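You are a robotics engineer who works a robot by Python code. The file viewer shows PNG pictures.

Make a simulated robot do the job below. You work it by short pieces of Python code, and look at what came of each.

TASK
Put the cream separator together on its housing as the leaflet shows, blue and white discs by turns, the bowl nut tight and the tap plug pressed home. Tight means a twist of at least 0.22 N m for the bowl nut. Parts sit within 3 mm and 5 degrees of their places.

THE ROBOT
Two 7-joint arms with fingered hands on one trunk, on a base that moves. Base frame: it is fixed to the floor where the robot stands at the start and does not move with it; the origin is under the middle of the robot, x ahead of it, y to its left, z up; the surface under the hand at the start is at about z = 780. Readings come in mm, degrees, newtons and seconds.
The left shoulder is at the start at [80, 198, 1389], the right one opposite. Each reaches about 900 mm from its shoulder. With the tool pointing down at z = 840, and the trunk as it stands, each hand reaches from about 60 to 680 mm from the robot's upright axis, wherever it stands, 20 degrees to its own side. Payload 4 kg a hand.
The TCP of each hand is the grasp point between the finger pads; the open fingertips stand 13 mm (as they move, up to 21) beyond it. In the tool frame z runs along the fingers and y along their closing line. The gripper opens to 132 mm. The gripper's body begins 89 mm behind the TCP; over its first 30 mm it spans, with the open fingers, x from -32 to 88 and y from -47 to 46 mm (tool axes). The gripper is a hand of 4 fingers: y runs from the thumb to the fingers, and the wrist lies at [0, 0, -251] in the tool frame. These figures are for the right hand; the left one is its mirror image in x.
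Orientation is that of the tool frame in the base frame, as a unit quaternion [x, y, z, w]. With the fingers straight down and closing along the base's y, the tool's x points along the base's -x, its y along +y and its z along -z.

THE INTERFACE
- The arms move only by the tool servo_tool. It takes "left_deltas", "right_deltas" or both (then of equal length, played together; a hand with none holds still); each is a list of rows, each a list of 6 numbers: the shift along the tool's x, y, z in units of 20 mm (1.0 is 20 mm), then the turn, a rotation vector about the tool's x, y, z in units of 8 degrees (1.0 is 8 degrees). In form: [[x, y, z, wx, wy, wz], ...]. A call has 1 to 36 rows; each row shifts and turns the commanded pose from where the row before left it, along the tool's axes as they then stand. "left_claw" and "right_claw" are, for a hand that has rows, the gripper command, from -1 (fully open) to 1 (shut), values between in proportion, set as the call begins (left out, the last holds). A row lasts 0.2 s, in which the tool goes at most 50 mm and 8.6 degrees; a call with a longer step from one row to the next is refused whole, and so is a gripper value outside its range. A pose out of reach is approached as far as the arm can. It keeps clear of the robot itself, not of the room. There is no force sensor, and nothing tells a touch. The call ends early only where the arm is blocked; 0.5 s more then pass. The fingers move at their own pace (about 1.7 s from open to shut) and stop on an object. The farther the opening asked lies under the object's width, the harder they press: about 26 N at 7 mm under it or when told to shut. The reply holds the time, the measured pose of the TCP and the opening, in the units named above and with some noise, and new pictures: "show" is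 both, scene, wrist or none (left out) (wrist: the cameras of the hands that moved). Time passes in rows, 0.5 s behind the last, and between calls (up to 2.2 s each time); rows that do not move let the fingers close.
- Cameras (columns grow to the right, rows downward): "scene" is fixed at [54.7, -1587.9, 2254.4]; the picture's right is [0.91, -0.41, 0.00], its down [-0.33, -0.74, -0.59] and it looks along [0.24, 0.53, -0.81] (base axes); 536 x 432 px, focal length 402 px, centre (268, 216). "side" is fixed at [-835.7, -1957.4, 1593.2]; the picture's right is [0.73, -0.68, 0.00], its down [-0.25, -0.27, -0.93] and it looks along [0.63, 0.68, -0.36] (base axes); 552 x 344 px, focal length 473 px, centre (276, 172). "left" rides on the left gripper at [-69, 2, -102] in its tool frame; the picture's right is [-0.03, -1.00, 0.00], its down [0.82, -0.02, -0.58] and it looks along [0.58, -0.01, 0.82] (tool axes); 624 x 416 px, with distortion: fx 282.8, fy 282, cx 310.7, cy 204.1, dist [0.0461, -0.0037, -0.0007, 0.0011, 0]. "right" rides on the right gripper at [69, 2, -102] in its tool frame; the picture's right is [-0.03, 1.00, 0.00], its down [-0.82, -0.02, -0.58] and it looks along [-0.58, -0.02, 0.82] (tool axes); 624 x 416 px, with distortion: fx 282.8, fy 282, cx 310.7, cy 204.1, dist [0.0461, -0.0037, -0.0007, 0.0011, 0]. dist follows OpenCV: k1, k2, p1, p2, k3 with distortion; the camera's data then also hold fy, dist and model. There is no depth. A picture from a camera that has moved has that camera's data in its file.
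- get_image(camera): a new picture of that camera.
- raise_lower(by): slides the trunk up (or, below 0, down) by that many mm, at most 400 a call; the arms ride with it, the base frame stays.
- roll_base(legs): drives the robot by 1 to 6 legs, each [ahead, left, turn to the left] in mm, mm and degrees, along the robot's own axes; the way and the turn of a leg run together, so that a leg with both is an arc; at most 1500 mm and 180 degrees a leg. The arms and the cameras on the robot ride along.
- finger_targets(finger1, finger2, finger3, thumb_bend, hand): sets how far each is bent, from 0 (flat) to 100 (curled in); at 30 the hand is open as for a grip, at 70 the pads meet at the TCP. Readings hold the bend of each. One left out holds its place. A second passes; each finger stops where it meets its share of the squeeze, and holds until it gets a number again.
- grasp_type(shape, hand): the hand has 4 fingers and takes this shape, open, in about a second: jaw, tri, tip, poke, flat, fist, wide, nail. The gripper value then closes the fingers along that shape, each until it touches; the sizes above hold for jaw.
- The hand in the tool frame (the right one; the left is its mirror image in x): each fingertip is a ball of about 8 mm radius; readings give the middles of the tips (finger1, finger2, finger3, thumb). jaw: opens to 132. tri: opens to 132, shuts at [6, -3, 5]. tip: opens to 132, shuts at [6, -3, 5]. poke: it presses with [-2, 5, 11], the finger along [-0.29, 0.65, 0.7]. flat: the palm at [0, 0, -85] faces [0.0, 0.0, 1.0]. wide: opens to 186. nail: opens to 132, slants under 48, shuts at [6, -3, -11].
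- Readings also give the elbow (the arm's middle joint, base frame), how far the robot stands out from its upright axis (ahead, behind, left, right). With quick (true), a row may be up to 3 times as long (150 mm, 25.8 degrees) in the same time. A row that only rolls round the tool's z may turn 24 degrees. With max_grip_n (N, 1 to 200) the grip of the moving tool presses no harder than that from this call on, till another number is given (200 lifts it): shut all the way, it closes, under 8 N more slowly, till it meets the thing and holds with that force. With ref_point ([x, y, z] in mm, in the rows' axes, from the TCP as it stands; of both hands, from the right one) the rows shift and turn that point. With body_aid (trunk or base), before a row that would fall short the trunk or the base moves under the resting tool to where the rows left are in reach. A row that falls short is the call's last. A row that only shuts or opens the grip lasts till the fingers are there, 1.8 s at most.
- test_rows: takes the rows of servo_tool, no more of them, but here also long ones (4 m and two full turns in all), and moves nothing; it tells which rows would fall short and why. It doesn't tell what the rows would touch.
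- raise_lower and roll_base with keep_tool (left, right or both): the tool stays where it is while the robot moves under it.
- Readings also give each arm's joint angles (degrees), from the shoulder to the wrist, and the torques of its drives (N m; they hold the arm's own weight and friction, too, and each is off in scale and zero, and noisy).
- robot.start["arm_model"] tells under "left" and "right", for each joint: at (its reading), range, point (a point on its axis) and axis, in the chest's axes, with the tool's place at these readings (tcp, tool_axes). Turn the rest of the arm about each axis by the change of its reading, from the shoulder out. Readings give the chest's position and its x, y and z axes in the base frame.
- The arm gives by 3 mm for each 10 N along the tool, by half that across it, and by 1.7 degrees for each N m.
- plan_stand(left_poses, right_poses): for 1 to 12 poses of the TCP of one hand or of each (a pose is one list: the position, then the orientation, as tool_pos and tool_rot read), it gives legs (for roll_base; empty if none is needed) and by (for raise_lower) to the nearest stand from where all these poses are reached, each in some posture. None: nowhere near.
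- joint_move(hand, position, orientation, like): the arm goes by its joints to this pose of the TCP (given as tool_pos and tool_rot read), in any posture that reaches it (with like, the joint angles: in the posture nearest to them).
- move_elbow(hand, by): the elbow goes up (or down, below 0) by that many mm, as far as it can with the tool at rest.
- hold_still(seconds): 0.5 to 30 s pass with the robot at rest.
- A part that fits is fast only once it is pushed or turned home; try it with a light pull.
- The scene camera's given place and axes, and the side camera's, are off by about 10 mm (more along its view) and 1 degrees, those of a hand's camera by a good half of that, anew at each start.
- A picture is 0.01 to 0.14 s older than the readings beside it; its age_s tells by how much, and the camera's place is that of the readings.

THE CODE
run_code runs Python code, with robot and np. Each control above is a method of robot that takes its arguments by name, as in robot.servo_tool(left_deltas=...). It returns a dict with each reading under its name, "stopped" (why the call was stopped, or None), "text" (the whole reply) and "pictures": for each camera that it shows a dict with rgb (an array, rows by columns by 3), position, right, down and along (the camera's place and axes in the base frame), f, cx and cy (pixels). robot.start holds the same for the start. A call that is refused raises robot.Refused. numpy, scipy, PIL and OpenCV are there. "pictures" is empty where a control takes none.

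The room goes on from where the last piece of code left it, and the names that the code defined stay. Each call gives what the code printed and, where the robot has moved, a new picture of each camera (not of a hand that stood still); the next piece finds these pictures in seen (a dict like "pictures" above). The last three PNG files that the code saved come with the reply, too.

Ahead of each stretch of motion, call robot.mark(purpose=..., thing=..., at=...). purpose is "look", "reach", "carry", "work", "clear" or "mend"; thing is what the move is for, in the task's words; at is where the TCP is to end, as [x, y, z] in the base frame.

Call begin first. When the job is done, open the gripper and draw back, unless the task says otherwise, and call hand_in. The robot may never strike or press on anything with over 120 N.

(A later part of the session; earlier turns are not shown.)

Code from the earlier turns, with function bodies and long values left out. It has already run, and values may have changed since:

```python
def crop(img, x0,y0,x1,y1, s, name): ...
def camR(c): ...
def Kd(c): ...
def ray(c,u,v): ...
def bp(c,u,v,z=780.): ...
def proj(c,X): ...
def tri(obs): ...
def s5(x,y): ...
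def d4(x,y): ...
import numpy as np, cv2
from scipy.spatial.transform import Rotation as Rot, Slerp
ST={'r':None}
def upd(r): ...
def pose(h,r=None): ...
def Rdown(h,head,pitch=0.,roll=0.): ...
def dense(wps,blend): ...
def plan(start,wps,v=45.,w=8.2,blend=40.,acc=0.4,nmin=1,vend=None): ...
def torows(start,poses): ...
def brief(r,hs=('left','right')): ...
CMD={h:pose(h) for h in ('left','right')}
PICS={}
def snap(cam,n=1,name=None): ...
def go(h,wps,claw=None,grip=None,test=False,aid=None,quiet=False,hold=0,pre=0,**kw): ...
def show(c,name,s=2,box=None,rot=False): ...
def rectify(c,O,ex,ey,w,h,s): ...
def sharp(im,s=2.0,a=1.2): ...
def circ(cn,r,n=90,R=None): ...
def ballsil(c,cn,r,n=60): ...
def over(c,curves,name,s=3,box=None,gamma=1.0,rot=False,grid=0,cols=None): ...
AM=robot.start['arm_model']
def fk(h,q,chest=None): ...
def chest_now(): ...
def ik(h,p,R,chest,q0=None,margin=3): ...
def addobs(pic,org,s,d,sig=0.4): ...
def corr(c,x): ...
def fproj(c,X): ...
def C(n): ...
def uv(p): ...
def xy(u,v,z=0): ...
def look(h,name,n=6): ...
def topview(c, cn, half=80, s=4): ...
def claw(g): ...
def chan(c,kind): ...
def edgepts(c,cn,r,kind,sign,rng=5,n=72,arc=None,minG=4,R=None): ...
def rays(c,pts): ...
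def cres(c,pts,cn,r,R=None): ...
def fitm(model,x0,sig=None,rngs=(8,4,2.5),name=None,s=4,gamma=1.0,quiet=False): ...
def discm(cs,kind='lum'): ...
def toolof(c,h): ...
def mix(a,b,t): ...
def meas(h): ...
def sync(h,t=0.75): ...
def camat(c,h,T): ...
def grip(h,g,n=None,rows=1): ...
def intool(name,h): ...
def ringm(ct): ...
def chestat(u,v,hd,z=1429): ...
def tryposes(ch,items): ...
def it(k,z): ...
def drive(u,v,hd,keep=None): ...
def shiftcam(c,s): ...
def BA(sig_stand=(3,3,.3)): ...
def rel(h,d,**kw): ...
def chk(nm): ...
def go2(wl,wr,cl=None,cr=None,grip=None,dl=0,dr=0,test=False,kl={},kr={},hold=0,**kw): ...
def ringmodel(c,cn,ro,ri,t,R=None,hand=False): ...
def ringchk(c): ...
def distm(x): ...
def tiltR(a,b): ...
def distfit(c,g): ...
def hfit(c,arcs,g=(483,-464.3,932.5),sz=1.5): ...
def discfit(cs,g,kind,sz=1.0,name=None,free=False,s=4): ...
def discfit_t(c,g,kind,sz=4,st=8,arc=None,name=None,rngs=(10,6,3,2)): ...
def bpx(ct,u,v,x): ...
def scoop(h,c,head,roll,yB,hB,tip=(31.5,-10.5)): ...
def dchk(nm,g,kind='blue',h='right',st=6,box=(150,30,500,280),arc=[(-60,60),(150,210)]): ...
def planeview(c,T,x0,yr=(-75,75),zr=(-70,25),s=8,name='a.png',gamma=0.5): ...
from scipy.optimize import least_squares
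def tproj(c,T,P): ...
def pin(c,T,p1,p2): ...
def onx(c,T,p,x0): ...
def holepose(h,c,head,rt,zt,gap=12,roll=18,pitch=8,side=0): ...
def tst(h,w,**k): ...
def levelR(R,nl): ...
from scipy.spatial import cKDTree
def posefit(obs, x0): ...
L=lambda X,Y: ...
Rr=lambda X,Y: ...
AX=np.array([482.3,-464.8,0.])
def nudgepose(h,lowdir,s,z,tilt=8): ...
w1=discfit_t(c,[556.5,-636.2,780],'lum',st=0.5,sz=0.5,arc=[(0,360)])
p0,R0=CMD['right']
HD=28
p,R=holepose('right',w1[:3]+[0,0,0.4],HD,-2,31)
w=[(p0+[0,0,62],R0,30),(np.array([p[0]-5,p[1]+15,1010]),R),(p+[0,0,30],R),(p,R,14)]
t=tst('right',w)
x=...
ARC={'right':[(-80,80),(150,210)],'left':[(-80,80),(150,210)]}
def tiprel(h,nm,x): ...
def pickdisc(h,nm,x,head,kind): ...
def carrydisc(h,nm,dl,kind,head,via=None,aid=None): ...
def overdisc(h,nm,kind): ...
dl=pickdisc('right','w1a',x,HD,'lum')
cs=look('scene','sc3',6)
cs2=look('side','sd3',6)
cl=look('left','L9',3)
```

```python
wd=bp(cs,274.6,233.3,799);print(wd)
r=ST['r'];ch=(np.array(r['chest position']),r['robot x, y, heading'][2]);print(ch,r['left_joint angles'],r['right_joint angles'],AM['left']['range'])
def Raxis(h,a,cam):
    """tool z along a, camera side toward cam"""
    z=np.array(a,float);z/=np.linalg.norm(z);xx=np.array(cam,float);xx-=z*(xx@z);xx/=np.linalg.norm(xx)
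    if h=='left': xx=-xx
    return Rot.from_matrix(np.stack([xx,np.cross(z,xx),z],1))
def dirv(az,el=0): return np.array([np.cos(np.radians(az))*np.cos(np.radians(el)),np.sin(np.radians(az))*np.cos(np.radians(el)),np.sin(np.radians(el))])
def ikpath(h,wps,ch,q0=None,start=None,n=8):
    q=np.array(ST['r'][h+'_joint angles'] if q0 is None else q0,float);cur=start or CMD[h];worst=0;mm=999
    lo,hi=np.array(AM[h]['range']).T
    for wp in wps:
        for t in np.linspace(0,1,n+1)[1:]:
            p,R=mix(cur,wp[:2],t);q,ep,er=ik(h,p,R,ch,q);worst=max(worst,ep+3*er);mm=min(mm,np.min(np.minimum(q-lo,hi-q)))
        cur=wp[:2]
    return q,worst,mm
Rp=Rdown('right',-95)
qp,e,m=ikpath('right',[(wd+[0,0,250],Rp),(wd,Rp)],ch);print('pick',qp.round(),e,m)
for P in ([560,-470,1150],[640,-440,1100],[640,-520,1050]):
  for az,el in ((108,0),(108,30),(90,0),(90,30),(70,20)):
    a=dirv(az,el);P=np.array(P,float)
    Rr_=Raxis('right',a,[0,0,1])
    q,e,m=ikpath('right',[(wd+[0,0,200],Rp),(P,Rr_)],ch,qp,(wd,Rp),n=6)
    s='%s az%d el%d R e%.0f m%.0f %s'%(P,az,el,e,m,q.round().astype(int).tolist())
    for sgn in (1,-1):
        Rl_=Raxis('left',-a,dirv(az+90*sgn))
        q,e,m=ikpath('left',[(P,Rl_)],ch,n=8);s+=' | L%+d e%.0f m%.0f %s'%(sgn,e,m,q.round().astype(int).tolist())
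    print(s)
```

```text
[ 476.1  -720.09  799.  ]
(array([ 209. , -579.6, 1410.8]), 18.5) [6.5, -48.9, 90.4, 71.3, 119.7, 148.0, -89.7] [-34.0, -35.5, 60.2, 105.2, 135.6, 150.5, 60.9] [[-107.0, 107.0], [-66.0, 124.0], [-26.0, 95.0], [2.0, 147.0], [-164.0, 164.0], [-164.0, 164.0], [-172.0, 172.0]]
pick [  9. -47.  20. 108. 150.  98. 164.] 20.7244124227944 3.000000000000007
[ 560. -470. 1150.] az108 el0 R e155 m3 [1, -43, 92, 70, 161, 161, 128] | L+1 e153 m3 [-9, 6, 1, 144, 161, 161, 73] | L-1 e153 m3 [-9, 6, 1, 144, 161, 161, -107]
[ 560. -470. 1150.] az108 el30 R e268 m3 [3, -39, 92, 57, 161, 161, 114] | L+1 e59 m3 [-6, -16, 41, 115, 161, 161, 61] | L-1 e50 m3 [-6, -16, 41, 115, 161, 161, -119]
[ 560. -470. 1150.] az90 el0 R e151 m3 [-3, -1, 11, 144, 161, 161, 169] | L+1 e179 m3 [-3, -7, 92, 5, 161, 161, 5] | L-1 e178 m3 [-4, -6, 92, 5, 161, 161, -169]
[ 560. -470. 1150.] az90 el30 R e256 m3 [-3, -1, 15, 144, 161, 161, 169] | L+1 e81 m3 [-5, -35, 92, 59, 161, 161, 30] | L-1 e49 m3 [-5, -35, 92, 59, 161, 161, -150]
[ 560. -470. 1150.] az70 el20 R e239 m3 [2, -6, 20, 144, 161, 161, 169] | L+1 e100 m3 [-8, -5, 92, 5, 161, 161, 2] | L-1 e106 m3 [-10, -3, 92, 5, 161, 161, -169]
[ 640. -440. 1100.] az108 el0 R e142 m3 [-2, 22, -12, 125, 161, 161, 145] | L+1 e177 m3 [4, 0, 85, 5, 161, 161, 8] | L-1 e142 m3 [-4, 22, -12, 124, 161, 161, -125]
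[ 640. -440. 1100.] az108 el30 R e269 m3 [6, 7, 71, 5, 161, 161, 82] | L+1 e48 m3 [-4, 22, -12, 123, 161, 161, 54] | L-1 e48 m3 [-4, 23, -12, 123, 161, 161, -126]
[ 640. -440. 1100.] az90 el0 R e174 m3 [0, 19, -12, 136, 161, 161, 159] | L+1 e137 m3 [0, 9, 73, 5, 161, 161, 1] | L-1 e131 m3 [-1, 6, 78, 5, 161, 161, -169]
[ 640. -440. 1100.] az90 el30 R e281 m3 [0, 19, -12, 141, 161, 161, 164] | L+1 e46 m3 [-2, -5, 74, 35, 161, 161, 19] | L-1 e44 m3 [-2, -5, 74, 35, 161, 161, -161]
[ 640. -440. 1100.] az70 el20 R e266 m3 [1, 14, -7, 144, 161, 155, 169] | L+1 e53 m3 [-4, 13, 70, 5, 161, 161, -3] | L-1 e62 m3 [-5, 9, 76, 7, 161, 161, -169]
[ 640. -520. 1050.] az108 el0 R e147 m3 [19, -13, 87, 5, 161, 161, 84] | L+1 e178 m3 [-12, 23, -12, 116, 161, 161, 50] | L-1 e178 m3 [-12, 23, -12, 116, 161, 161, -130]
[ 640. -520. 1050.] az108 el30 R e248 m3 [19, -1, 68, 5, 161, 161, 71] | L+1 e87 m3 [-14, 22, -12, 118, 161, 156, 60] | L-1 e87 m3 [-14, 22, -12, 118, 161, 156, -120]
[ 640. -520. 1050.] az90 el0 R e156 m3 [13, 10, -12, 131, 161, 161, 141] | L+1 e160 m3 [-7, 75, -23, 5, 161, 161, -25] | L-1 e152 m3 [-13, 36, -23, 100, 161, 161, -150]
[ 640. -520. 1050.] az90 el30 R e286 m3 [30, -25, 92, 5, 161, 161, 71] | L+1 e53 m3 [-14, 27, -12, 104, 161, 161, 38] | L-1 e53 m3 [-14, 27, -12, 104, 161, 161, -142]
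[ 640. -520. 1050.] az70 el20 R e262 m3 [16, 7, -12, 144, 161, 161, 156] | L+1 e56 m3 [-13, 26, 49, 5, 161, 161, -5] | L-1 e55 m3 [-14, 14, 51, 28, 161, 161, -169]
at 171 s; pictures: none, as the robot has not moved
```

```python
rng=np.random.default_rng(0)
def ikall(h,p,R,ch,n=14):
    lo,hi=np.array(AM[h]['range']).T;out=[]
    for i in range(n):
        q0=lo+(hi-lo)*(0.15+0.7*rng.random(7));q0[:4]=[rng.uniform(-30,30),rng.uniform(-45,10),rng.uniform(10,70),rng.uniform(50,120)]
        q,ep,er=ik(h,p,R,ch,q0)
        if ep<2 and er<1: out.append((np.min(np.minimum(q-lo,hi-q)),q))
    out.sort(key=lambda a:-a[0]);return out
for P in ([560,-470,1200],[620,-445,1200],[620,-445,1120]):
    P=np.array(P,float)
    for az,el in ((108,0),):
        a=dirv(az,el)
        for nm,h,R in (('R up','right',Raxis('right',a,[0,0,1])),('L out','left',Raxis('left',-a,dirv(az-90))),('L in','left',Raxis('left',-a,dirv(az+90)))):
            o=ikall(h,P,R,ch,10)
            print(P,nm,[(round(m),q.round().astype(int).tolist()) for m,q in o[:4]])
# tool direction as a function of j5,j6
for j6 in (150,110,60,0,-60,-110):
    print(j6,[(j5,np.round(fk('right',[0,-35,60,95,j5,j6,0])[1][:,2],1).tolist()) for j5 in (-160,-90,-30,30,90,160)])
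```

```text
[ 560. -470. 1200.] R up [(25, [12, -23, 34, 104, 139, -125, 70]), (25, [12, -13, 17, 115, 139, -125, 73]), (23, [12, -43, 69, 79, 138, -126, 60]), (20, [12, -43, 68, 80, -131, 126, 152])]
[ 560. -470. 1200.] L out [(36, [9, -25, 39, 101, -128, 122, -107]), (30, [9, -11, 13, 117, -127, 122, -102]), (20, [9, -37, 59, 87, 136, -123, 152]), (15, [9, -26, 41, 100, 136, -122, 157])]
[ 560. -470. 1200.] L in [(36, [9, -27, 43, 98, -128, 122, 72]), (35, [9, -30, 47, 95, -129, 122, 71]), (28, [9, -36, 57, 88, 136, -123, -28]), (28, [9, -25, 39, 101, 136, -122, -23])]
[ 620. -445. 1200.] R up [(29, [9, -22, 55, 77, 135, -122, 61]), (29, [9, -13, 38, 89, 135, -121, 66]), (27, [9, -29, 68, 66, 134, -122, 57]), (20, [9, -32, 75, 59, -130, 122, 150])]
[ 620. -445. 1200.] L out [(37, [8, -1, 16, 103, -127, 121, -103]), (36, [8, -6, 24, 98, -128, 121, -105]), (36, [8, -8, 29, 94, -128, 121, -106]), (36, [8, -11, 34, 91, -128, 121, -107])]
[ 620. -445. 1200.] L in [(36, [8, -14, 40, 87, -128, 121, 72]), (29, [8, -20, 53, 77, 135, -121, -28]), (29, [8, -20, 52, 78, 135, -121, -28]), (29, [8, -17, 46, 83, 135, -121, -26])]
[ 620. -445. 1120.] R up [(31, [9, -19, 44, 72, 133, -122, 50]), (30, [9, -4, 13, 94, 134, -122, 56]), (25, [9, -15, 36, 78, -131, 122, 147]), (23, [9, -30, 72, 47, 132, -122, 41])]
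[ 620. -445. 1120.] L out [(34, [8, -9, 24, 86, -130, 122, -120]), (34, [8, -11, 29, 83, -130, 122, -121]), (34, [8, -11, 29, 83, -130, 122, -121]), (34, [8, -12, 31, 82, -130, 122, -121])]
[ 620. -445. 1120.] L in [(34, [8, -4, 16, 92, -130, 122, 61]), (33, [8, -15, 36, 77, -131, 122, 57]), (33, [8, -16, 40, 75, -131, 122, 56]), (33, [8, -17, 41, 74, -131, 122, 56])]
150 [(-160, [-0.3, 0.9, -0.3]), (-90, [-0.8, 0.4, 0.5]), (-30, [-0.7, -0.5, 0.5]), (30, [-0.3, -0.9, -0.2]), (90, [0.1, -0.4, -0.9]), (160, [-0.0, 0.6, -0.8])]
110 [(-160, [0.3, 0.8, -0.5]), (-90, [-0.3, 0.8, 0.5]), (-30, [-0.5, -0.1, 0.9]), (30, [-0.2, -0.9, 0.4]), (90, [0.3, -0.8, -0.5]), (160, [0.5, 0.3, -0.8])]
60 [(-160, [0.9, 0.5, -0.2]), (-90, [0.4, 0.8, 0.5]), (-30, [0.2, 0.2, 1.0]), (30, [0.3, -0.6, 0.8]), (90, [0.6, -0.7, 0.1]), (160, [0.9, -0.1, -0.4])]
0 [(-160, [0.9, 0.0, 0.5]), (-90, [0.9, 0.0, 0.5]), (-30, [0.9, 0.0, 0.5]), (30, [0.9, 0.0, 0.5]), (90, [0.9, 0.0, 0.5]), (160, [0.9, 0.0, 0.5])]
-60 [(-160, [0.2, -0.1, 1.0]), (-90, [0.4, -0.7, 0.5]), (-30, [0.8, -0.6, -0.2]), (30, [0.9, 0.2, -0.3]), (90, [0.6, 0.7, 0.1]), (160, [0.2, 0.5, 0.9])]
-110 [(-160, [-0.5, 0.3, 0.8]), (-90, [-0.3, -0.8, 0.5]), (-30, [0.2, -0.9, -0.4]), (30, [0.5, -0.1, -0.9]), (90, [0.3, 0.8, -0.5]), (160, [-0.3, 0.8, 0.5])]
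at 171 s; pictures: none, as the robot has not moved
```

```python
ch=(np.array([209.,-579.6,1425.]),18.5)
for P in ([620,-520,1130],[660,-480,1150],[600,-560,1180]):
    P=np.array(P,float)
    for az,el in ((108,50),(108,65),(140,50),(140,65),(170,60)):
        a=dirv(az,el)
        s='%s az%d el%d'%(P,az,el)
        for cam in (18,198):
            Rl_=Raxis('left',-a,dirv(cam))
            q,ep,er=ik('left',P,Rl_,ch,[6,-30,60,80,130,140,-90 if cam==198 else 60]);s+=' | L%d e%.0f %s'%(cam,ep+3*er,q.round().astype(int).tolist())
        q,ep,er=ik('right',P,Raxis('right',a,[0,0,1]),ch,[9,-10,20,70,160,-100,60]);pts=fk('right',q,ch)[0]
        s+=' | R e%.0f %s'%(ep+3*er,q.round().astype(int).tolist())
        q,ep,er=ik('right',P,Raxis('right',a,[0,0,1]),ch,[9,-10,20,70,-80,100,130]);pts=fk('right',q,ch)[0]
        s+=' R2 e%.0f %s %s %s'%(ep+3*er,q.round().astype(int).tolist(),pts[3].round(),pts[5].round())
        print(s)
```

```text
[ 620. -520. 1130.] az108 el50 | L18 e219 [-3, -5, 92, 5, 161, 161, 169] | L198 e0 [-18, -5, 38, 101, 161, 149, 71] | R e81 [12, -1, -12, 95, 161, -113, 38] R2 e0 [7, 4, 3, 58, -103, 147, 109] [ 412. -728. 1096.] [ 670. -674.  937.]
[ 620. -520. 1130.] az108 el65 | L18 e237 [-8, 0, 92, 5, 147, 161, 169] | L198 e0 [-26, -12, 63, 80, 134, 161, 59] | R e123 [10, -5, -12, 98, 161, -104, 35] R2 e3 [-3, 15, -12, 54, -100, 161, 91] [ 429. -709. 1098.] [ 651. -622.  904.]
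[ 620. -520. 1130.] az140 el50 | L18 e272 [3, -27, 92, 41, 161, 161, 169] | L198 e0 [-28, -20, 43, 113, 156, 124, 91] | R e144 [9, 5, -12, 92, 161, -122, 64] R2 e56 [3, 16, -12, 65, -115, 161, 121] [ 437. -717. 1099.] [ 701. -645.  959.]
[ 620. -520. 1130.] az140 el65 | L18 e264 [-7, -23, 92, 44, 144, 161, 169] | L198 e0 [-33, -7, 43, 104, 120, 161, 61] | R e164 [8, -1, -12, 96, 161, -110, 63] R2 e51 [-4, 15, -12, 59, -100, 161, 121] [ 429. -708. 1098.] [ 663. -612.  924.]
[ 620. -520. 1130.] az170 el60 | L18 e276 [-15, -21, 65, 90, 128, 161, 169] | L198 e0 [-44, -4, 31, 116, 109, 151, 69] | R e213 [6, 3, -12, 94, 161, -116, 87] R2 e104 [-6, 15, -12, 63, -98, 161, 148] [ 428. -704. 1098.] [ 670. -593.  945.]
[ 660. -480. 1150.] az108 el50 | L18 e204 [-1, 3, 87, 5, 158, 161, 169] | L198 e0 [-12, 0, 45, 88, 159, 153, 63] | R e67 [7, 7, -12, 88, 161, -109, 34] R2 e0 [2, 12, 3, 52, -95, 138, 113] [ 453. -710. 1108.] [ 710. -634.  957.]
[ 660. -480. 1150.] az108 el65 | L18 e219 [-6, 5, 92, 5, 144, 161, 169] | L198 e0 [-20, -6, 69, 66, 135, 161, 53] | R e112 [5, 3, -12, 93, 161, -99, 31] R2 e0 [-6, 23, -7, 40, -99, 160, 88] [ 479. -680. 1120.] [ 693. -581.  922.]
[ 660. -480. 1150.] az140 el50 | L18 e252 [3, -11, 92, 25, 158, 161, 169] | L198 e0 [-20, -13, 46, 105, 157, 130, 82] | R e127 [6, 14, -12, 85, 161, -120, 61] R2 e48 [0, 26, -12, 54, -116, 161, 118] [ 489. -694. 1121.] [ 746. -609.  977.]
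[ 660. -480. 1150.] az140 el65 | L18 e242 [-6, -9, 92, 30, 141, 161, 169] | L198 e0 [-26, -4, 51, 93, 124, 161, 56] | R e150 [4, 7, -12, 90, 161, -107, 61] R2 e47 [-6, 25, -12, 49, -101, 161, 118] [ 476. -681. 1118.] [ 705. -575.  943.]
[ 660. -480. 1150.] az170 el60 | L18 e250 [-15, -12, 62, 87, 122, 161, 169] | L198 e0 [-34, -1, 35, 110, 112, 153, 61] | R e197 [3, 12, -12, 88, 161, -113, 85] R2 e100 [-8, 25, -12, 54, -99, 161, 146] [ 472. -679. 1117.] [ 710. -561.  963.]
[ 600. -560. 1180.] az108 el50 | L18 e247 [-9, -2, 92, 5, 161, 161, 169] | L198 e0 [-25, -3, 41, 106, 150, 161, 71] | R e88 [18, -8, -12, 109, 161, -110, 47] R2 e0 [13, -7, 8, 76, -94, 138, 128] [ 362. -740. 1091.] [ 650. -714.  987.]
[ 600. -560. 1180.] az108 el65 | L18 e266 [-13, 3, 92, 5, 150, 161, 169] | L198 e0 [-33, -18, 82, 70, 132, 161, 65] | R e124 [15, -12, -12, 112, 161, -100, 43] R2 e0 [3, 1, -7, 77, -80, 139, 121] [ 367. -736. 1087.] [ 633. -661.  952.]
[ 600. -560. 1180.] az140 el50 | L18 e299 [-1, -32, 92, 53, 161, 161, 169] | L198 e0 [-38, -7, 35, 123, 137, 145, 86] | R e157 [14, -2, -12, 107, 161, -116, 71] R2 e33 [7, 12, -12, 79, -109, 161, 132] [ 412. -729. 1093.] [ 699. -671.  997.]
[ 600. -560. 1180.] az140 el65 | L18 e291 [-11, -26, 92, 55, 145, 161, 169] | L198 e0 [-41, -17, 70, 89, 117, 161, 67] | R e169 [13, -7, -12, 110, 161, -104, 71] R2 e17 [0, 11, -12, 72, -96, 161, 129] [ 406. -722. 1092.] [ 668. -634.  958.]
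[ 600. -560. 1180.] az170 el60 | L18 e297 [-21, -29, 85, 81, 126, 161, 169] | L198 e0 [-52, -12, 56, 102, 96, 161, 65] | R e221 [10, -3, -12, 109, 161, -108, 94] R2 e68 [-4, 12, -12, 75, -93, 161, 156] [ 410. -715. 1093.] [ 674. -608.  979.]
at 171 s; pictures: none, as the robot has not moved
```

```python
S=lambda X,Y:(235+X/10-.5,195+Y/10-.5);S2=lambda X,Y:(260+X/10-.5,160+Y/10-.5);L=lambda X,Y:(420-X/5-.5,416-Y/5-.5)
def circfit(obs,x0):
    def f(x): return np.concatenate([cKDTree(proj(cam,circ(x[:3],x[3],3000))).query(np.array(px,float))[0] for cam,px in obs])
    s=least_squares(f,np.array(x0,float),jac='3-point');return s.x,np.sqrt(np.mean(s.fun**2))
print(circfit([(cs,[S(175,650),S(215,530),S(330,440),S(470,414),S(620,455),S(720,550),S(760,670),S(730,800),S(650,890),S(300,885),S(200,770)]),
   (cs2,[S2(377,270),S2(430,205),S2(560,165),S2(750,165),S2(900,205),S2(975,285),S2(900,365),S2(700,393),S2(500,355)])],[423,-900,900,115]))
for hd in (-70,-80,-90):
    R=Rdown('right',hd);p0,R0=CMD['right']
    w=[(np.array([500,-600,1040]),mix((p0,R0),(p0,R),0.45)[1]),(wd+[3,10,130],R),(wd+[0,0,55],R),(wd,R)]
    print(hd,tst('right',w))
```

```text
(array([ 417.3 , -903.71,  897.93,  112.62]), np.float64(0.4428410912137871))
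-70 18 rows: every row is in reach
-80 19 rows: every row is in reach
-90 20 rows: every row is in reach
at 171 s; pictures: scene, side
```

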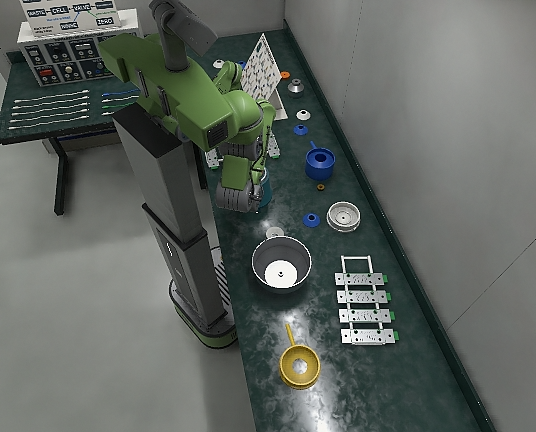

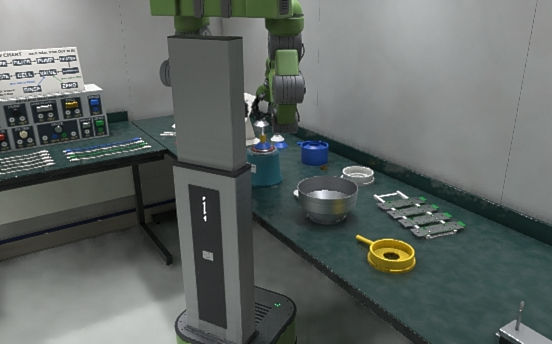

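```python
robot.mark(purpose='mend',thing='white disc',at=[476,-720,799])
R=Rdown('right',-85);p0,R0=CMD['right']
w=[(np.array([500,-600,1045]),mix((p0,R0),(p0,R),0.45)[1]),(wd+[4,14,130],R),(wd+[0,0,48],R,20)]
r=go('right',w,claw=claw(86))
c=look('right','w1d',3)
xi=fitm(lambda x:[(c,x[:3],38.4,'lum',1,[(-50,50),(150,210)])],wd,sig=[10,10,2],rngs=(20,10,5,3,2))
over(c,[circ(xi[:3],38.4,90),circ(xi[:3]-[0,0,17.3],13.5,60)],'a.png',2,None,0.7,grid=20)
T=toolof(PICS['w1d'],'right');print(T[0],T[0]-CMD['right'][0],r['right_fingertips'])
```

```text
rows 19 err [-0.9  -0.41  7.9 ] [-0.98  0.12 -0.38]
t 175.1 stopped None base [211.5, -578.9, 18.5]
 right pos [ 475.2 -720.5  854.9] z-axis [-0.002, -0.017, -1.0] gap 82.6 bend [44.0, 44.0, 44.0, 45.0] J [7.2, -42.0, 8.1, 125.8, 142.2, 112.7, 149.7]
   tq [-0.73, -3.39, 2.64, 7.0, 0.09, -0.15, 0.02]
fit [474.79, -718.53, 799.92] n [32] med [0.09]
[ 474.82 -718.93  852.71] [-1.27  1.16  5.71] [[17.9, 50.6, 4.5], [-17.6, 51.5, 5.4], [-17.7, -50.5, 4.9], [18.9, -51.5, 4.9]]
at 175 s; pictures: scene, right, side, a.png
```

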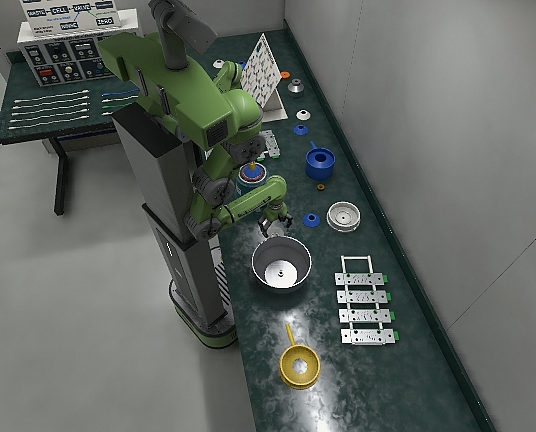

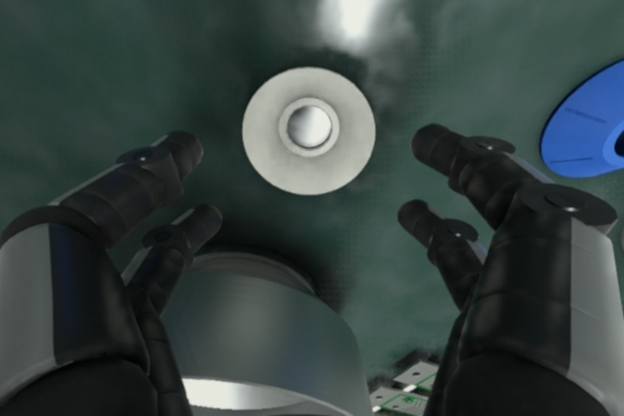

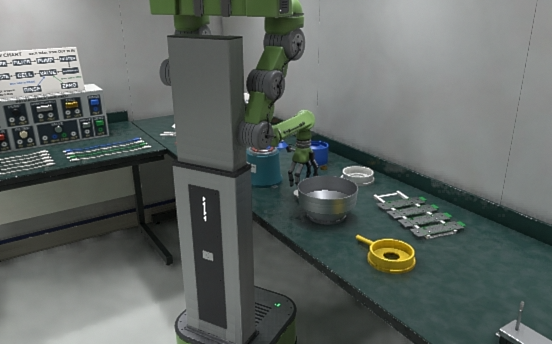

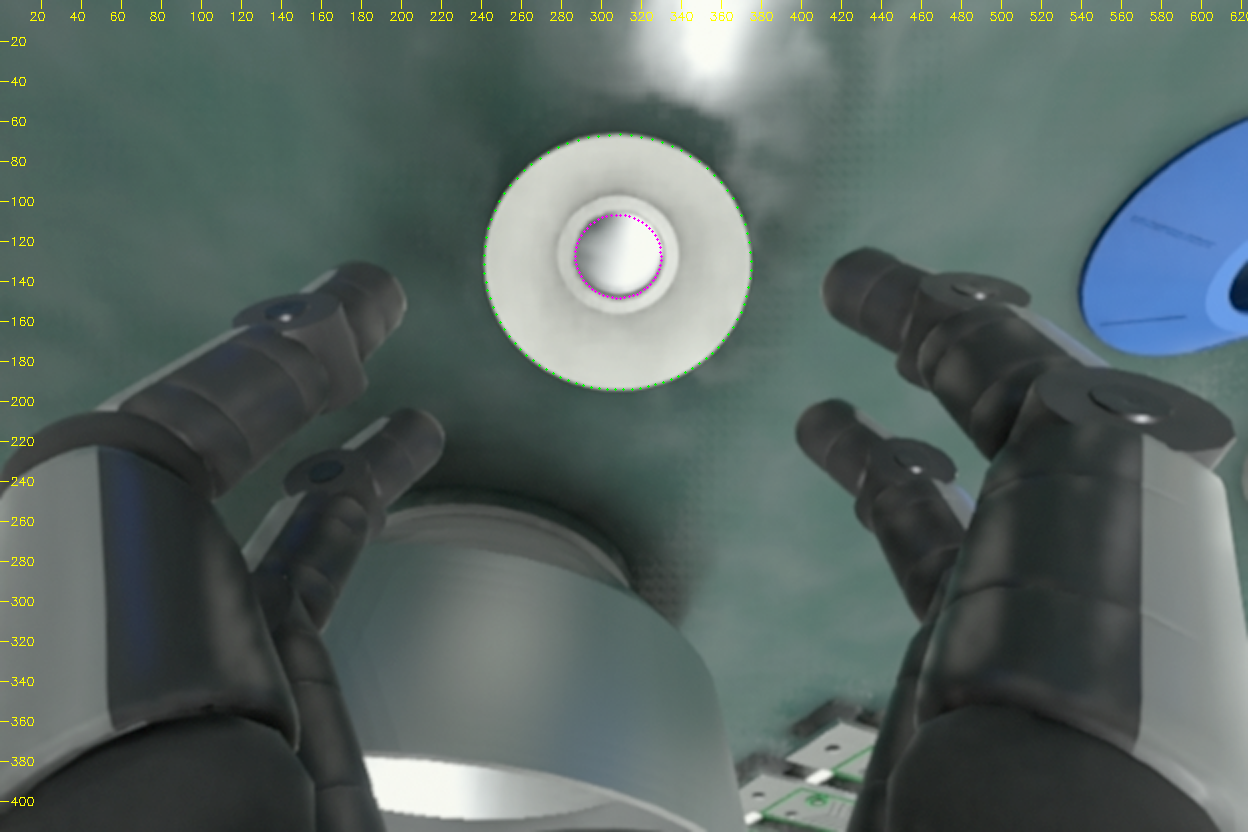

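```python
print(sync('right',0.8))
off=T[0]-CMD['right'][0];print(off)
R=Rdown('right',-85)
r=go('right',[(xi[:3]+[0,0,-0.3]-off,R,18)],quiet=True)
r=grip('right',0,10,6)
c=look('right','w1e',2)
r=rel('right',[0,0,25],v=12)
print(r['right_fingertips'])
c=look('right','w1f',3);T=toolof(PICS['w1f'],'right')
xh=fitm(lambda x:[(c,x[:3],38.4,'lum',1,[(-40,40),(160,200)],tiltR(x[3],x[4]))],list(T[0])+[0,0],sig=[5,5,4,4,4],rngs=(10,5,3,2))
print(T[1].inv().apply(xh[:3]-T[0]))
over(c,[circ(xh[:3],38.4,90,tiltR(*xh[3:]))],'a.png',3,(120,40,520,320),0.7,grid=20)
```

```text
(array([-1.08,  0.37,  6.8 ]), array([-0.91,  0.15, -0.34]))
[-0.4   0.86  0.26]
t 180.5 stopped None base [211.5, -578.9, 18.5]
 right pos [ 475.2 -719.4  824.9] z-axis [0.005, -0.01, -1.0] gap 0.0 bend [71.0, 71.0, 71.0, 70.0] J [7.7, -39.7, 5.8, 119.6, 147.1, 103.5, 153.7]
   tq [0.93, -4.22, 1.89, 7.39, -0.02, -0.07, -0.05]
   tips [[18.6, 4.4, 4.7], [-18.0, 4.7, 5.1], [-18.1, -4.5, 5.3], [19.2, -5.2, 5.3]]
rows 5 err [-0.39  0.79 25.34] [-0.48 -0.18 -0.22]
t 182.2 stopped None base [211.5, -578.9, 18.5]
 right pos [ 474.8 -718.6  849.7] z-axis [0.003, -0.008, -1.0] gap 0.0 bend [71.0, 71.0, 71.0, 70.0] J [7.3, -41.7, 8.1, 123.5, 144.4, 109.2, 151.4]
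   tq [-0.55, -2.58, 2.6, 7.24, -0.01, -0.13, -0.06]
[[18.6, 4.4, 4.7], [-18.0, 4.7, 5.1], [-18.1, -4.5, 5.3], [19.2, -5.2, 5.3]]
fit [473.55, -715.92, 854.63, 11.35, -1.03] n [6] med [0.08]
[ 2.75 -0.67 -5.6 ]
at 182 s; pictures: scene, right, side, a.png
```

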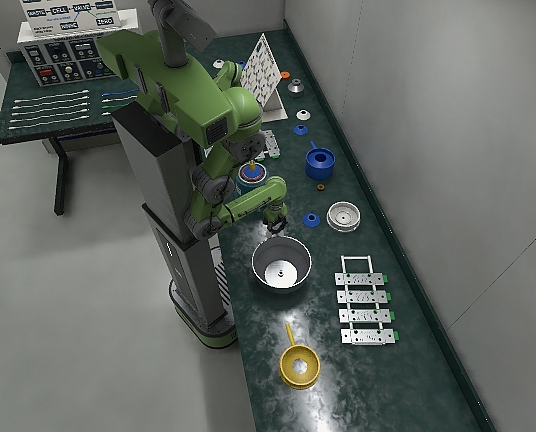

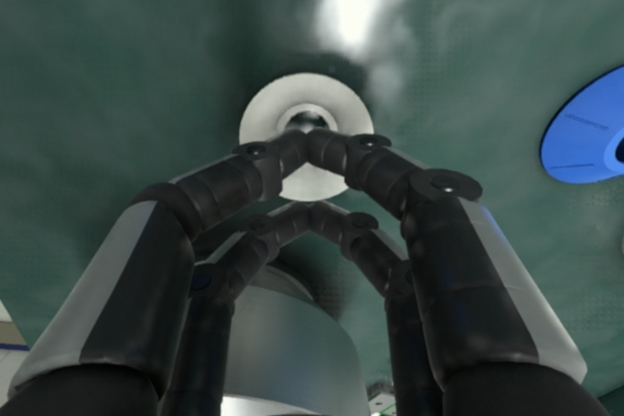

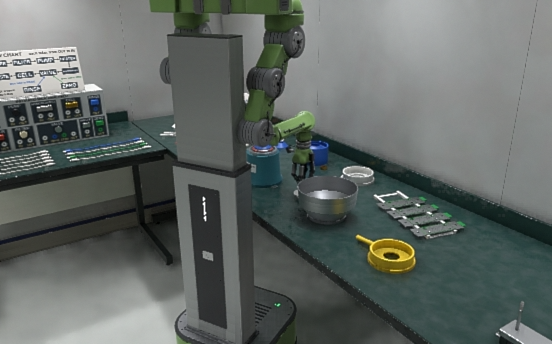

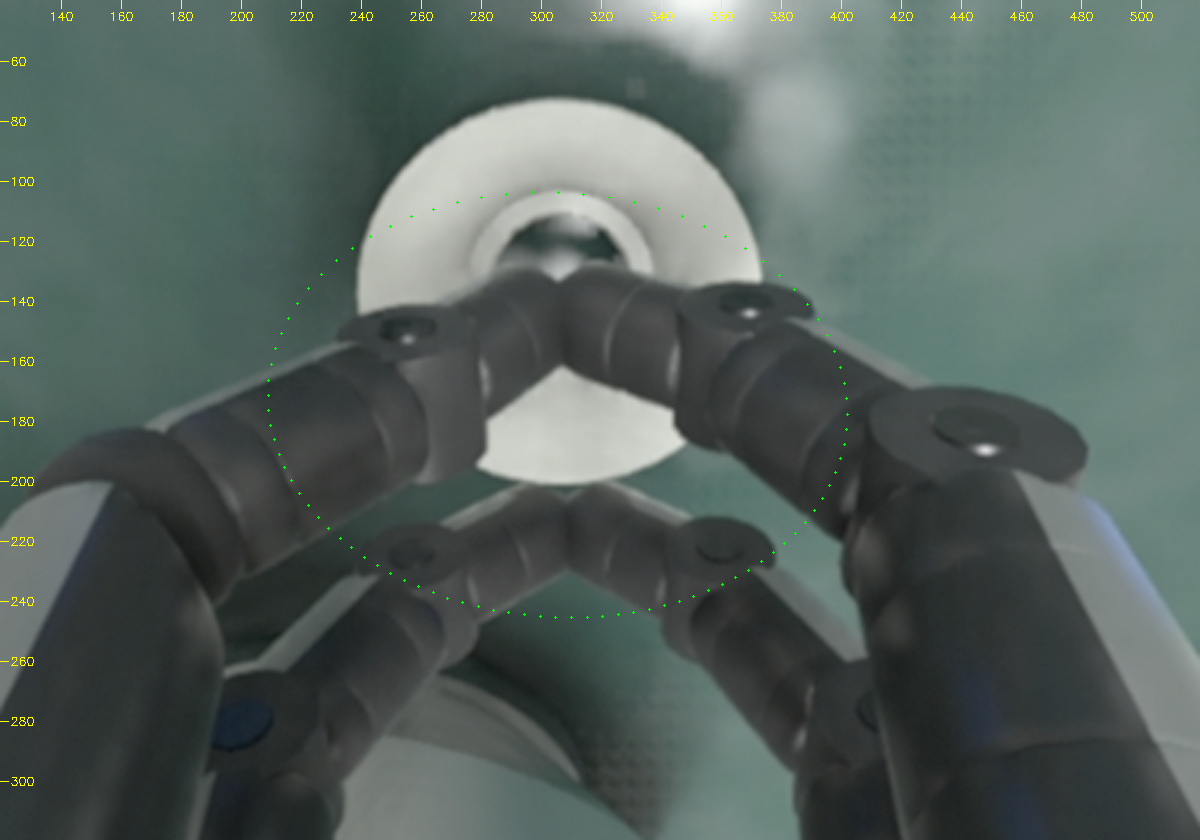

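```python
print(ST['r']['text'])
print(sync('right',1.0))
_upd=upd
LOG=[]
def upd(r):
    LOG.append(r.get('text',''))
    ex=[l for l in r.get('text','').split('\n') if ('short' in l or 'blocked' in l or 'stopped' in l.lower() or 'aid' in l)]
    if ex: print('!!',ex)
    return _upd(r)
R=Rdown('right',-85)
b=go('right',[(xi[:3]+[0,0,1],R,18)],test=True)
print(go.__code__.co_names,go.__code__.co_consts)
```

```text
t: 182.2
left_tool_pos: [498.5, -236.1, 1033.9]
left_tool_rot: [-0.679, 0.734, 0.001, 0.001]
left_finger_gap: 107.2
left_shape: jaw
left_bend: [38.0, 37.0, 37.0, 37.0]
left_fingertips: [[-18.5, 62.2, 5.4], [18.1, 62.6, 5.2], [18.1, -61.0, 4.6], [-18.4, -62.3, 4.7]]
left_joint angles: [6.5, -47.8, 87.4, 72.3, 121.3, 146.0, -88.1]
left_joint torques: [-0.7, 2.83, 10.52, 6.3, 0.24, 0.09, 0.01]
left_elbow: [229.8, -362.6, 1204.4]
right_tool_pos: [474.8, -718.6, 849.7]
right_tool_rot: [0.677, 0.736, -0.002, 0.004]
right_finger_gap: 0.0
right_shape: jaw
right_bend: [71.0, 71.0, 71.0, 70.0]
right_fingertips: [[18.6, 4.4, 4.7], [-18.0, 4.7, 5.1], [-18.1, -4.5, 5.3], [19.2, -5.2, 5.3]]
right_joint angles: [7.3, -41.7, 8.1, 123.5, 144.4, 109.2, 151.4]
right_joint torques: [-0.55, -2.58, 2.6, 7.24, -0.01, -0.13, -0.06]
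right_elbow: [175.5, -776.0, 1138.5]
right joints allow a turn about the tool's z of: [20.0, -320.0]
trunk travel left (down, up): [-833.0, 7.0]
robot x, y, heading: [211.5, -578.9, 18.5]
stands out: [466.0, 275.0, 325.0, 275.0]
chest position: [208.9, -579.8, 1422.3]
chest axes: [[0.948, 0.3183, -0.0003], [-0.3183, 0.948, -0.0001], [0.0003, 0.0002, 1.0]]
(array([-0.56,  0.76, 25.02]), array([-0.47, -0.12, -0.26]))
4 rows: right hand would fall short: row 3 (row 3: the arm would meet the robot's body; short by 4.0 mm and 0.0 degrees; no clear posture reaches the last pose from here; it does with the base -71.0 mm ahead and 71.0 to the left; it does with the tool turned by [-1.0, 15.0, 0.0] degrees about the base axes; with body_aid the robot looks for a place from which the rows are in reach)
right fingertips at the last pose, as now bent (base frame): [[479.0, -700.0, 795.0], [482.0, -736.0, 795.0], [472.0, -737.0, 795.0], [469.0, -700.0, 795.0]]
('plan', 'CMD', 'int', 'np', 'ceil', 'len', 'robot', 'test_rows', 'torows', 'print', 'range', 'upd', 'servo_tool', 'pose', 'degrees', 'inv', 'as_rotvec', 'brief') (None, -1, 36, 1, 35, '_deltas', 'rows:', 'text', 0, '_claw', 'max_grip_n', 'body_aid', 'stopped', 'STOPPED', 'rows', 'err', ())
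at 182 s; pictures: scene, side
```

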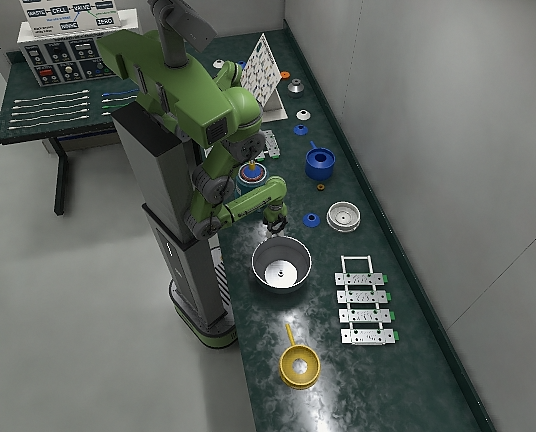

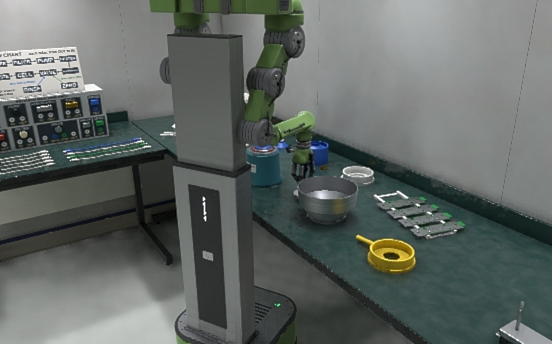

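```python
r=upd(robot.roll_base(legs=[[-80,0,0]],keep_tool='right'));brief(r)
for hh in CMD: sync(hh,1.0)
c=look('right','w1g',3)
xi=fitm(lambda x:[(c,x[:3],38.4,'lum',1,[(-50,50),(165,195)])],xi[:3],sig=[6,6,0.7],rngs=(10,5,3,2))
T=toolof(PICS['w1g'],'right');off=T[0]-CMD['right'][0];print(off)
w=[(xi[:3]+[0,0,25]-off,R,5),(xi[:3]+[0,0,-0.3]-off,R,12)]
t=tst('right',w);print(t)
if 'every row' in t:
    r=go('right',w,claw=claw(86),grip=12,pre=1)
    c=look('right','w1h',3);T=toolof(PICS['w1h'],'right')
    xh=fitm(lambda x:[(c,x[:3],38.4,'lum',1,[(-40,40),(160,200)])],xi[:3],sig=[5,5,2],rngs=(10,5,3,2))
    print(T[1].inv().apply(xh[:3]-T[0]),r['right_fingertips'])
    over(c,[circ(xh[:3],38.4,90)],'a.png',3,(120,40,520,320),0.7,grid=20)
```

```text
t 184.3 stopped None base [128.8, -606.9, 18.6]
 left pos [ 423.4 -263.2 1032.5] z-axis [0.002, 0.004, -1.0] gap 107.2 bend [38.0, 37.0, 37.0, 37.0] J [6.5, -47.8, 87.4, 72.3, 121.3, 146.0, -88.1]
   tq [-0.57, 3.0, 10.64, 6.34, 0.26, 0.1, 0.01]
 right pos [ 473.9 -717.9  850.4] z-axis [0.005, -0.01, -1.0] gap 0.0 bend [71.0, 71.0, 71.0, 70.0] J [4.4, -29.0, 11.5, 113.4, 139.7, 118.0, 149.5]
   tq [-0.95, 1.03, 5.04, 7.31, 0.01, -0.02, -0.04]
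fit [474.57, -719.51, 799.3] n [26] med [0.09]
[ 0.45 -0.09 -1.61]
7 rows: every row is in reach
rows 8 err [ 0.08 -1.38  0.48] [-0.08  0.08  0.19]
t 187.0 stopped None base [129.1, -606.8, 18.6]
 right pos [ 474.2 -720.8  801.1] z-axis [-0.001, -0.001, -1.0] gap 83.5 bend [44.0, 44.0, 44.0, 45.0] J [5.3, -25.9, 6.7, 106.7, 146.4, 106.0, 154.4]
   tq [0.02, 0.1, 4.42, 7.7, 0.09, -0.15, -0.1]
fit [473.33, -719.7, 801.08] n [24] med [0.26]
[ 0.23 -1.07 -0.9 ] [[17.4, 51.4, 6.0], [-18.0, 50.1, 4.9], [-18.2, -51.1, 4.7], [18.8, -51.0, 5.8]]
at 187 s; pictures: scene, right, left, side, a.png
```

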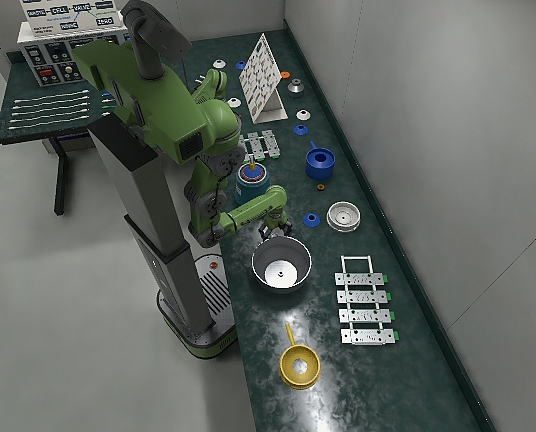

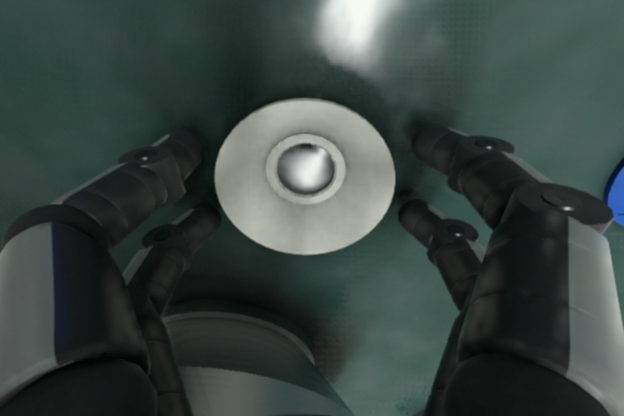

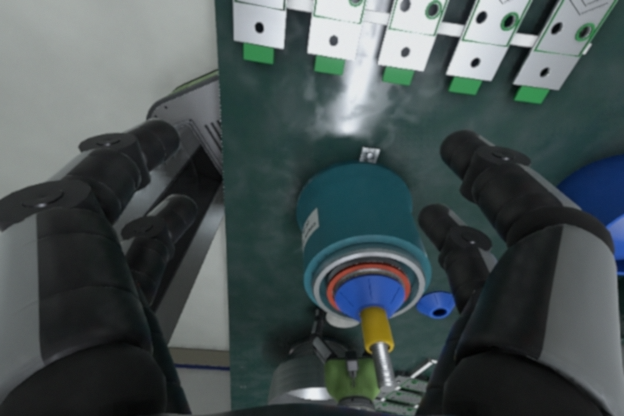

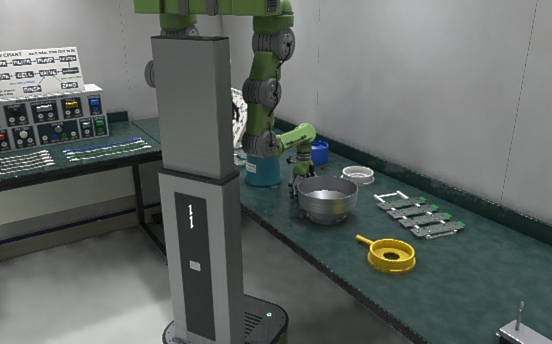

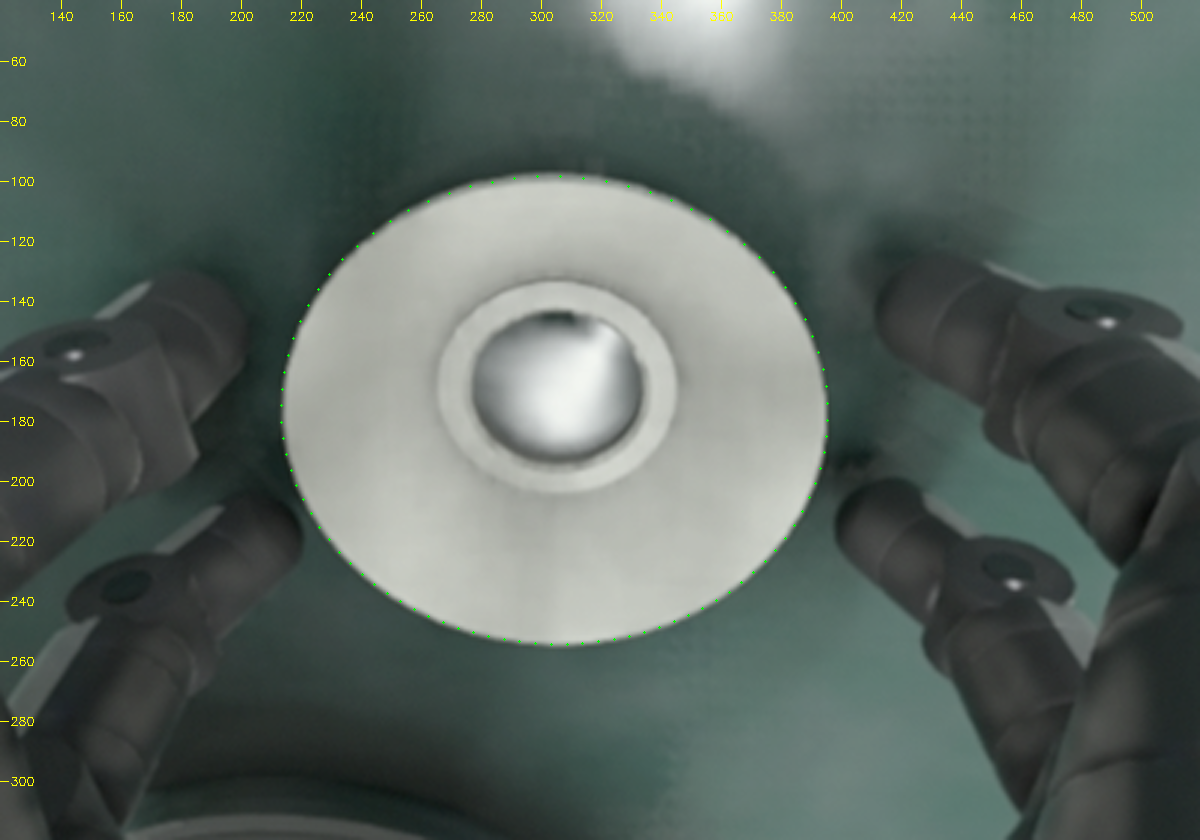

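```python
r=grip('right',52,10,6)
r=rel('right',[0,0,25],v=10)
print(r['right_fingertips'])
c=look('right','w1f',3);T=toolof(PICS['w1f'],'right')
xh=fitm(lambda x:[(c,x[:3],38.4,'lum',1,[(-40,40),(160,200)],tiltR(x[3],x[4]))],list(T[0])+[0,0],sig=[5,5,4,4,4],rngs=(10,5,3,2))
print(T[1].inv().apply(xh[:3]-T[0]))
over(c,[circ(xh[:3],38.4,90,tiltR(*xh[3:]))],'a.png',3,(120,40,520,320),0.7,grid=20)
```

```text
t 189.1 stopped None base [129.1, -606.8, 18.6]
 right pos [ 474.1 -720.9  801.2] z-axis [0.0, 0.0, -1.0] gap 48.8 bend [56.0, 56.0, 56.0, 55.0] J [5.3, -25.9, 6.7, 106.8, 146.4, 106.0, 154.4]
   tq [-0.36, 1.02, 4.19, 6.91, 0.02, -0.12, -0.04]
   tips [[18.6, 30.9, 5.0], [-18.0, 30.8, 5.5], [-17.2, -31.3, 4.9], [18.2, -31.5, 5.2]]
rows 5 err [ 1.48  0.02 -0.02] [0.   0.   0.11]
t 190.6 stopped None base [129.1, -606.8, 18.6]
 right pos [ 475.6 -719.4  825.6] z-axis [0.0, 0.0, -1.0] gap 52.8 bend [54.0, 54.0, 55.0, 54.0] J [5.3, -27.7, 9.2, 110.3, 143.4, 112.1, 151.5]
   tq [-0.96, 1.69, 4.4, 6.8, -0.02, -0.02, -0.06]
[[18.2, 34.3, 5.3], [-17.5, 33.7, 4.9], [-18.7, -35.0, 5.0], [18.7, -33.2, 5.6]]
fit [474.78, -720.91, 806.81, -2.45, -36.71] n [24] med [0.06]
[-2.4  -0.73 18.15]
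at 191 s; pictures: scene, right, side, a.png
```

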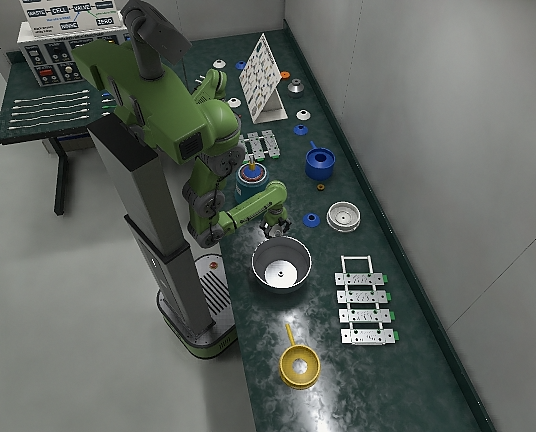

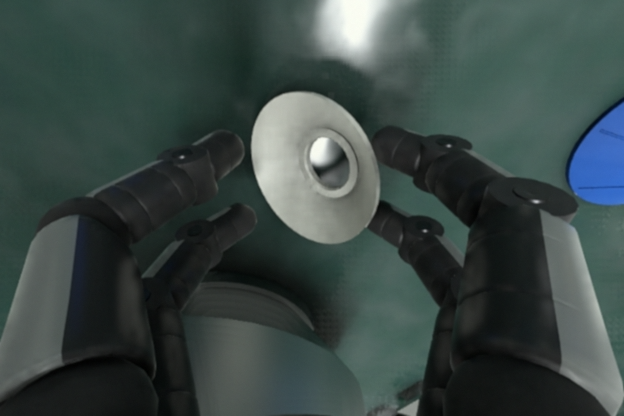

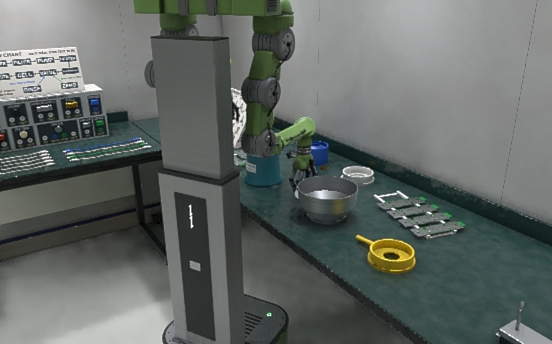

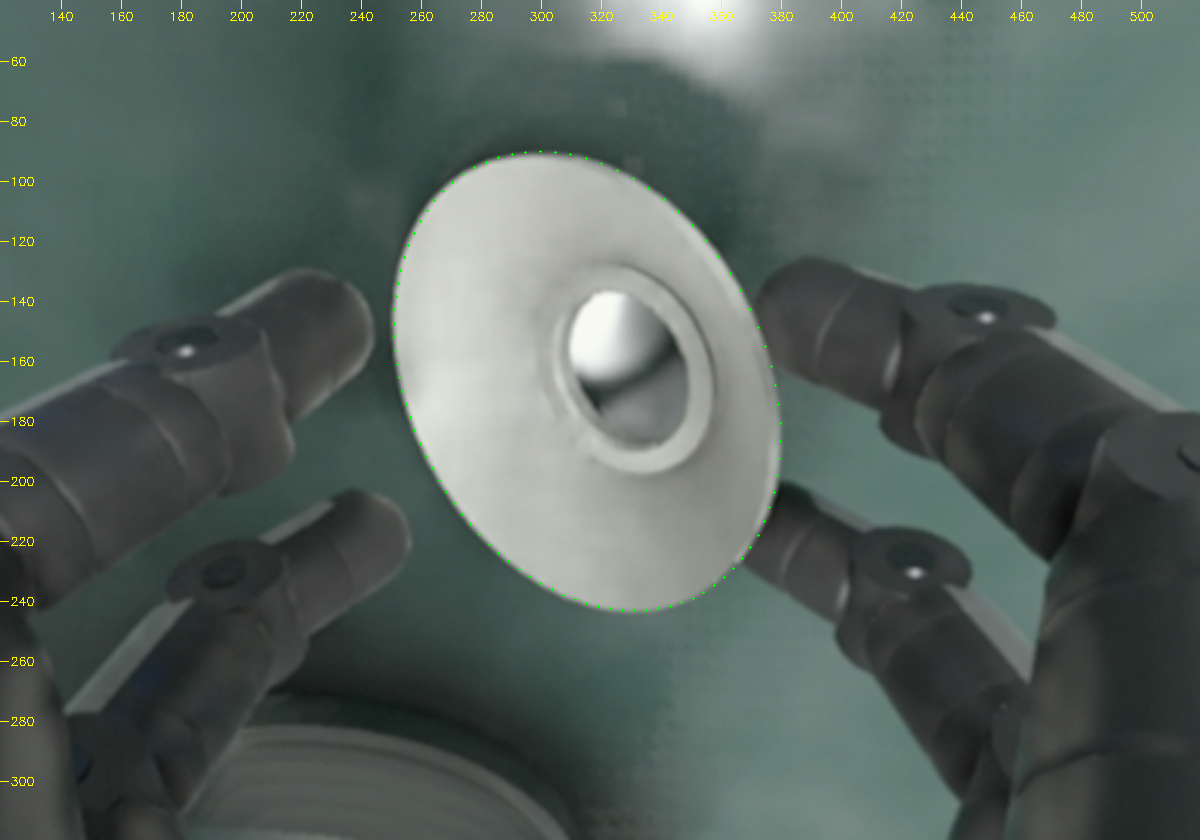

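```python
d=CMD['right'][1].apply([0,1,0])
r=rel('right',d*9+[0,0,-9],v=4,claw=claw(96),hold=2)
c=look('right','w1i',3);T=toolof(PICS['w1i'],'right')
xh=fitm(lambda x:[(c,x[:3],38.4,'lum',1,[(0,360)],tiltR(x[3],x[4]))],[T[0][0],T[0][1],799.5,0,0],sig=[8,8,2,3,3],rngs=(25,12,5,3,2))
print(T[1].inv().apply(xh[:3]-T[0]),r['right_fingertips'])
over(c,[circ(xh[:3],38.4,90,tiltR(*xh[3:]))],'a.png',5,(190,60,420,260),1.0,grid=20)
```

```text
rows 8 err [1.52 0.13 0.88] [0.   0.   0.11]
t 193.2 stopped None base [129.1, -606.8, 18.6]
 right pos [ 484.6 -718.5  817.5] z-axis [0.0, 0.0, -1.0] gap 95.4 bend [41.0, 41.0, 41.0, 42.0] J [5.6, -25.6, 8.5, 107.8, 144.2, 110.4, 152.0]
   tq [-0.48, 0.58, 4.62, 7.51, 0.07, -0.12, 0.03]
fit [492.79, -722.63, 799.06, -0.7, 0.31] n [72] med [0.12]
[-4.99  8.61 15.72] [[18.3, 56.0, 5.9], [-18.1, 56.2, 6.8], [-17.8, -55.1, 6.6], [18.7, -55.3, 6.3]]
at 193 s; pictures: scene, right, side, a.png
```

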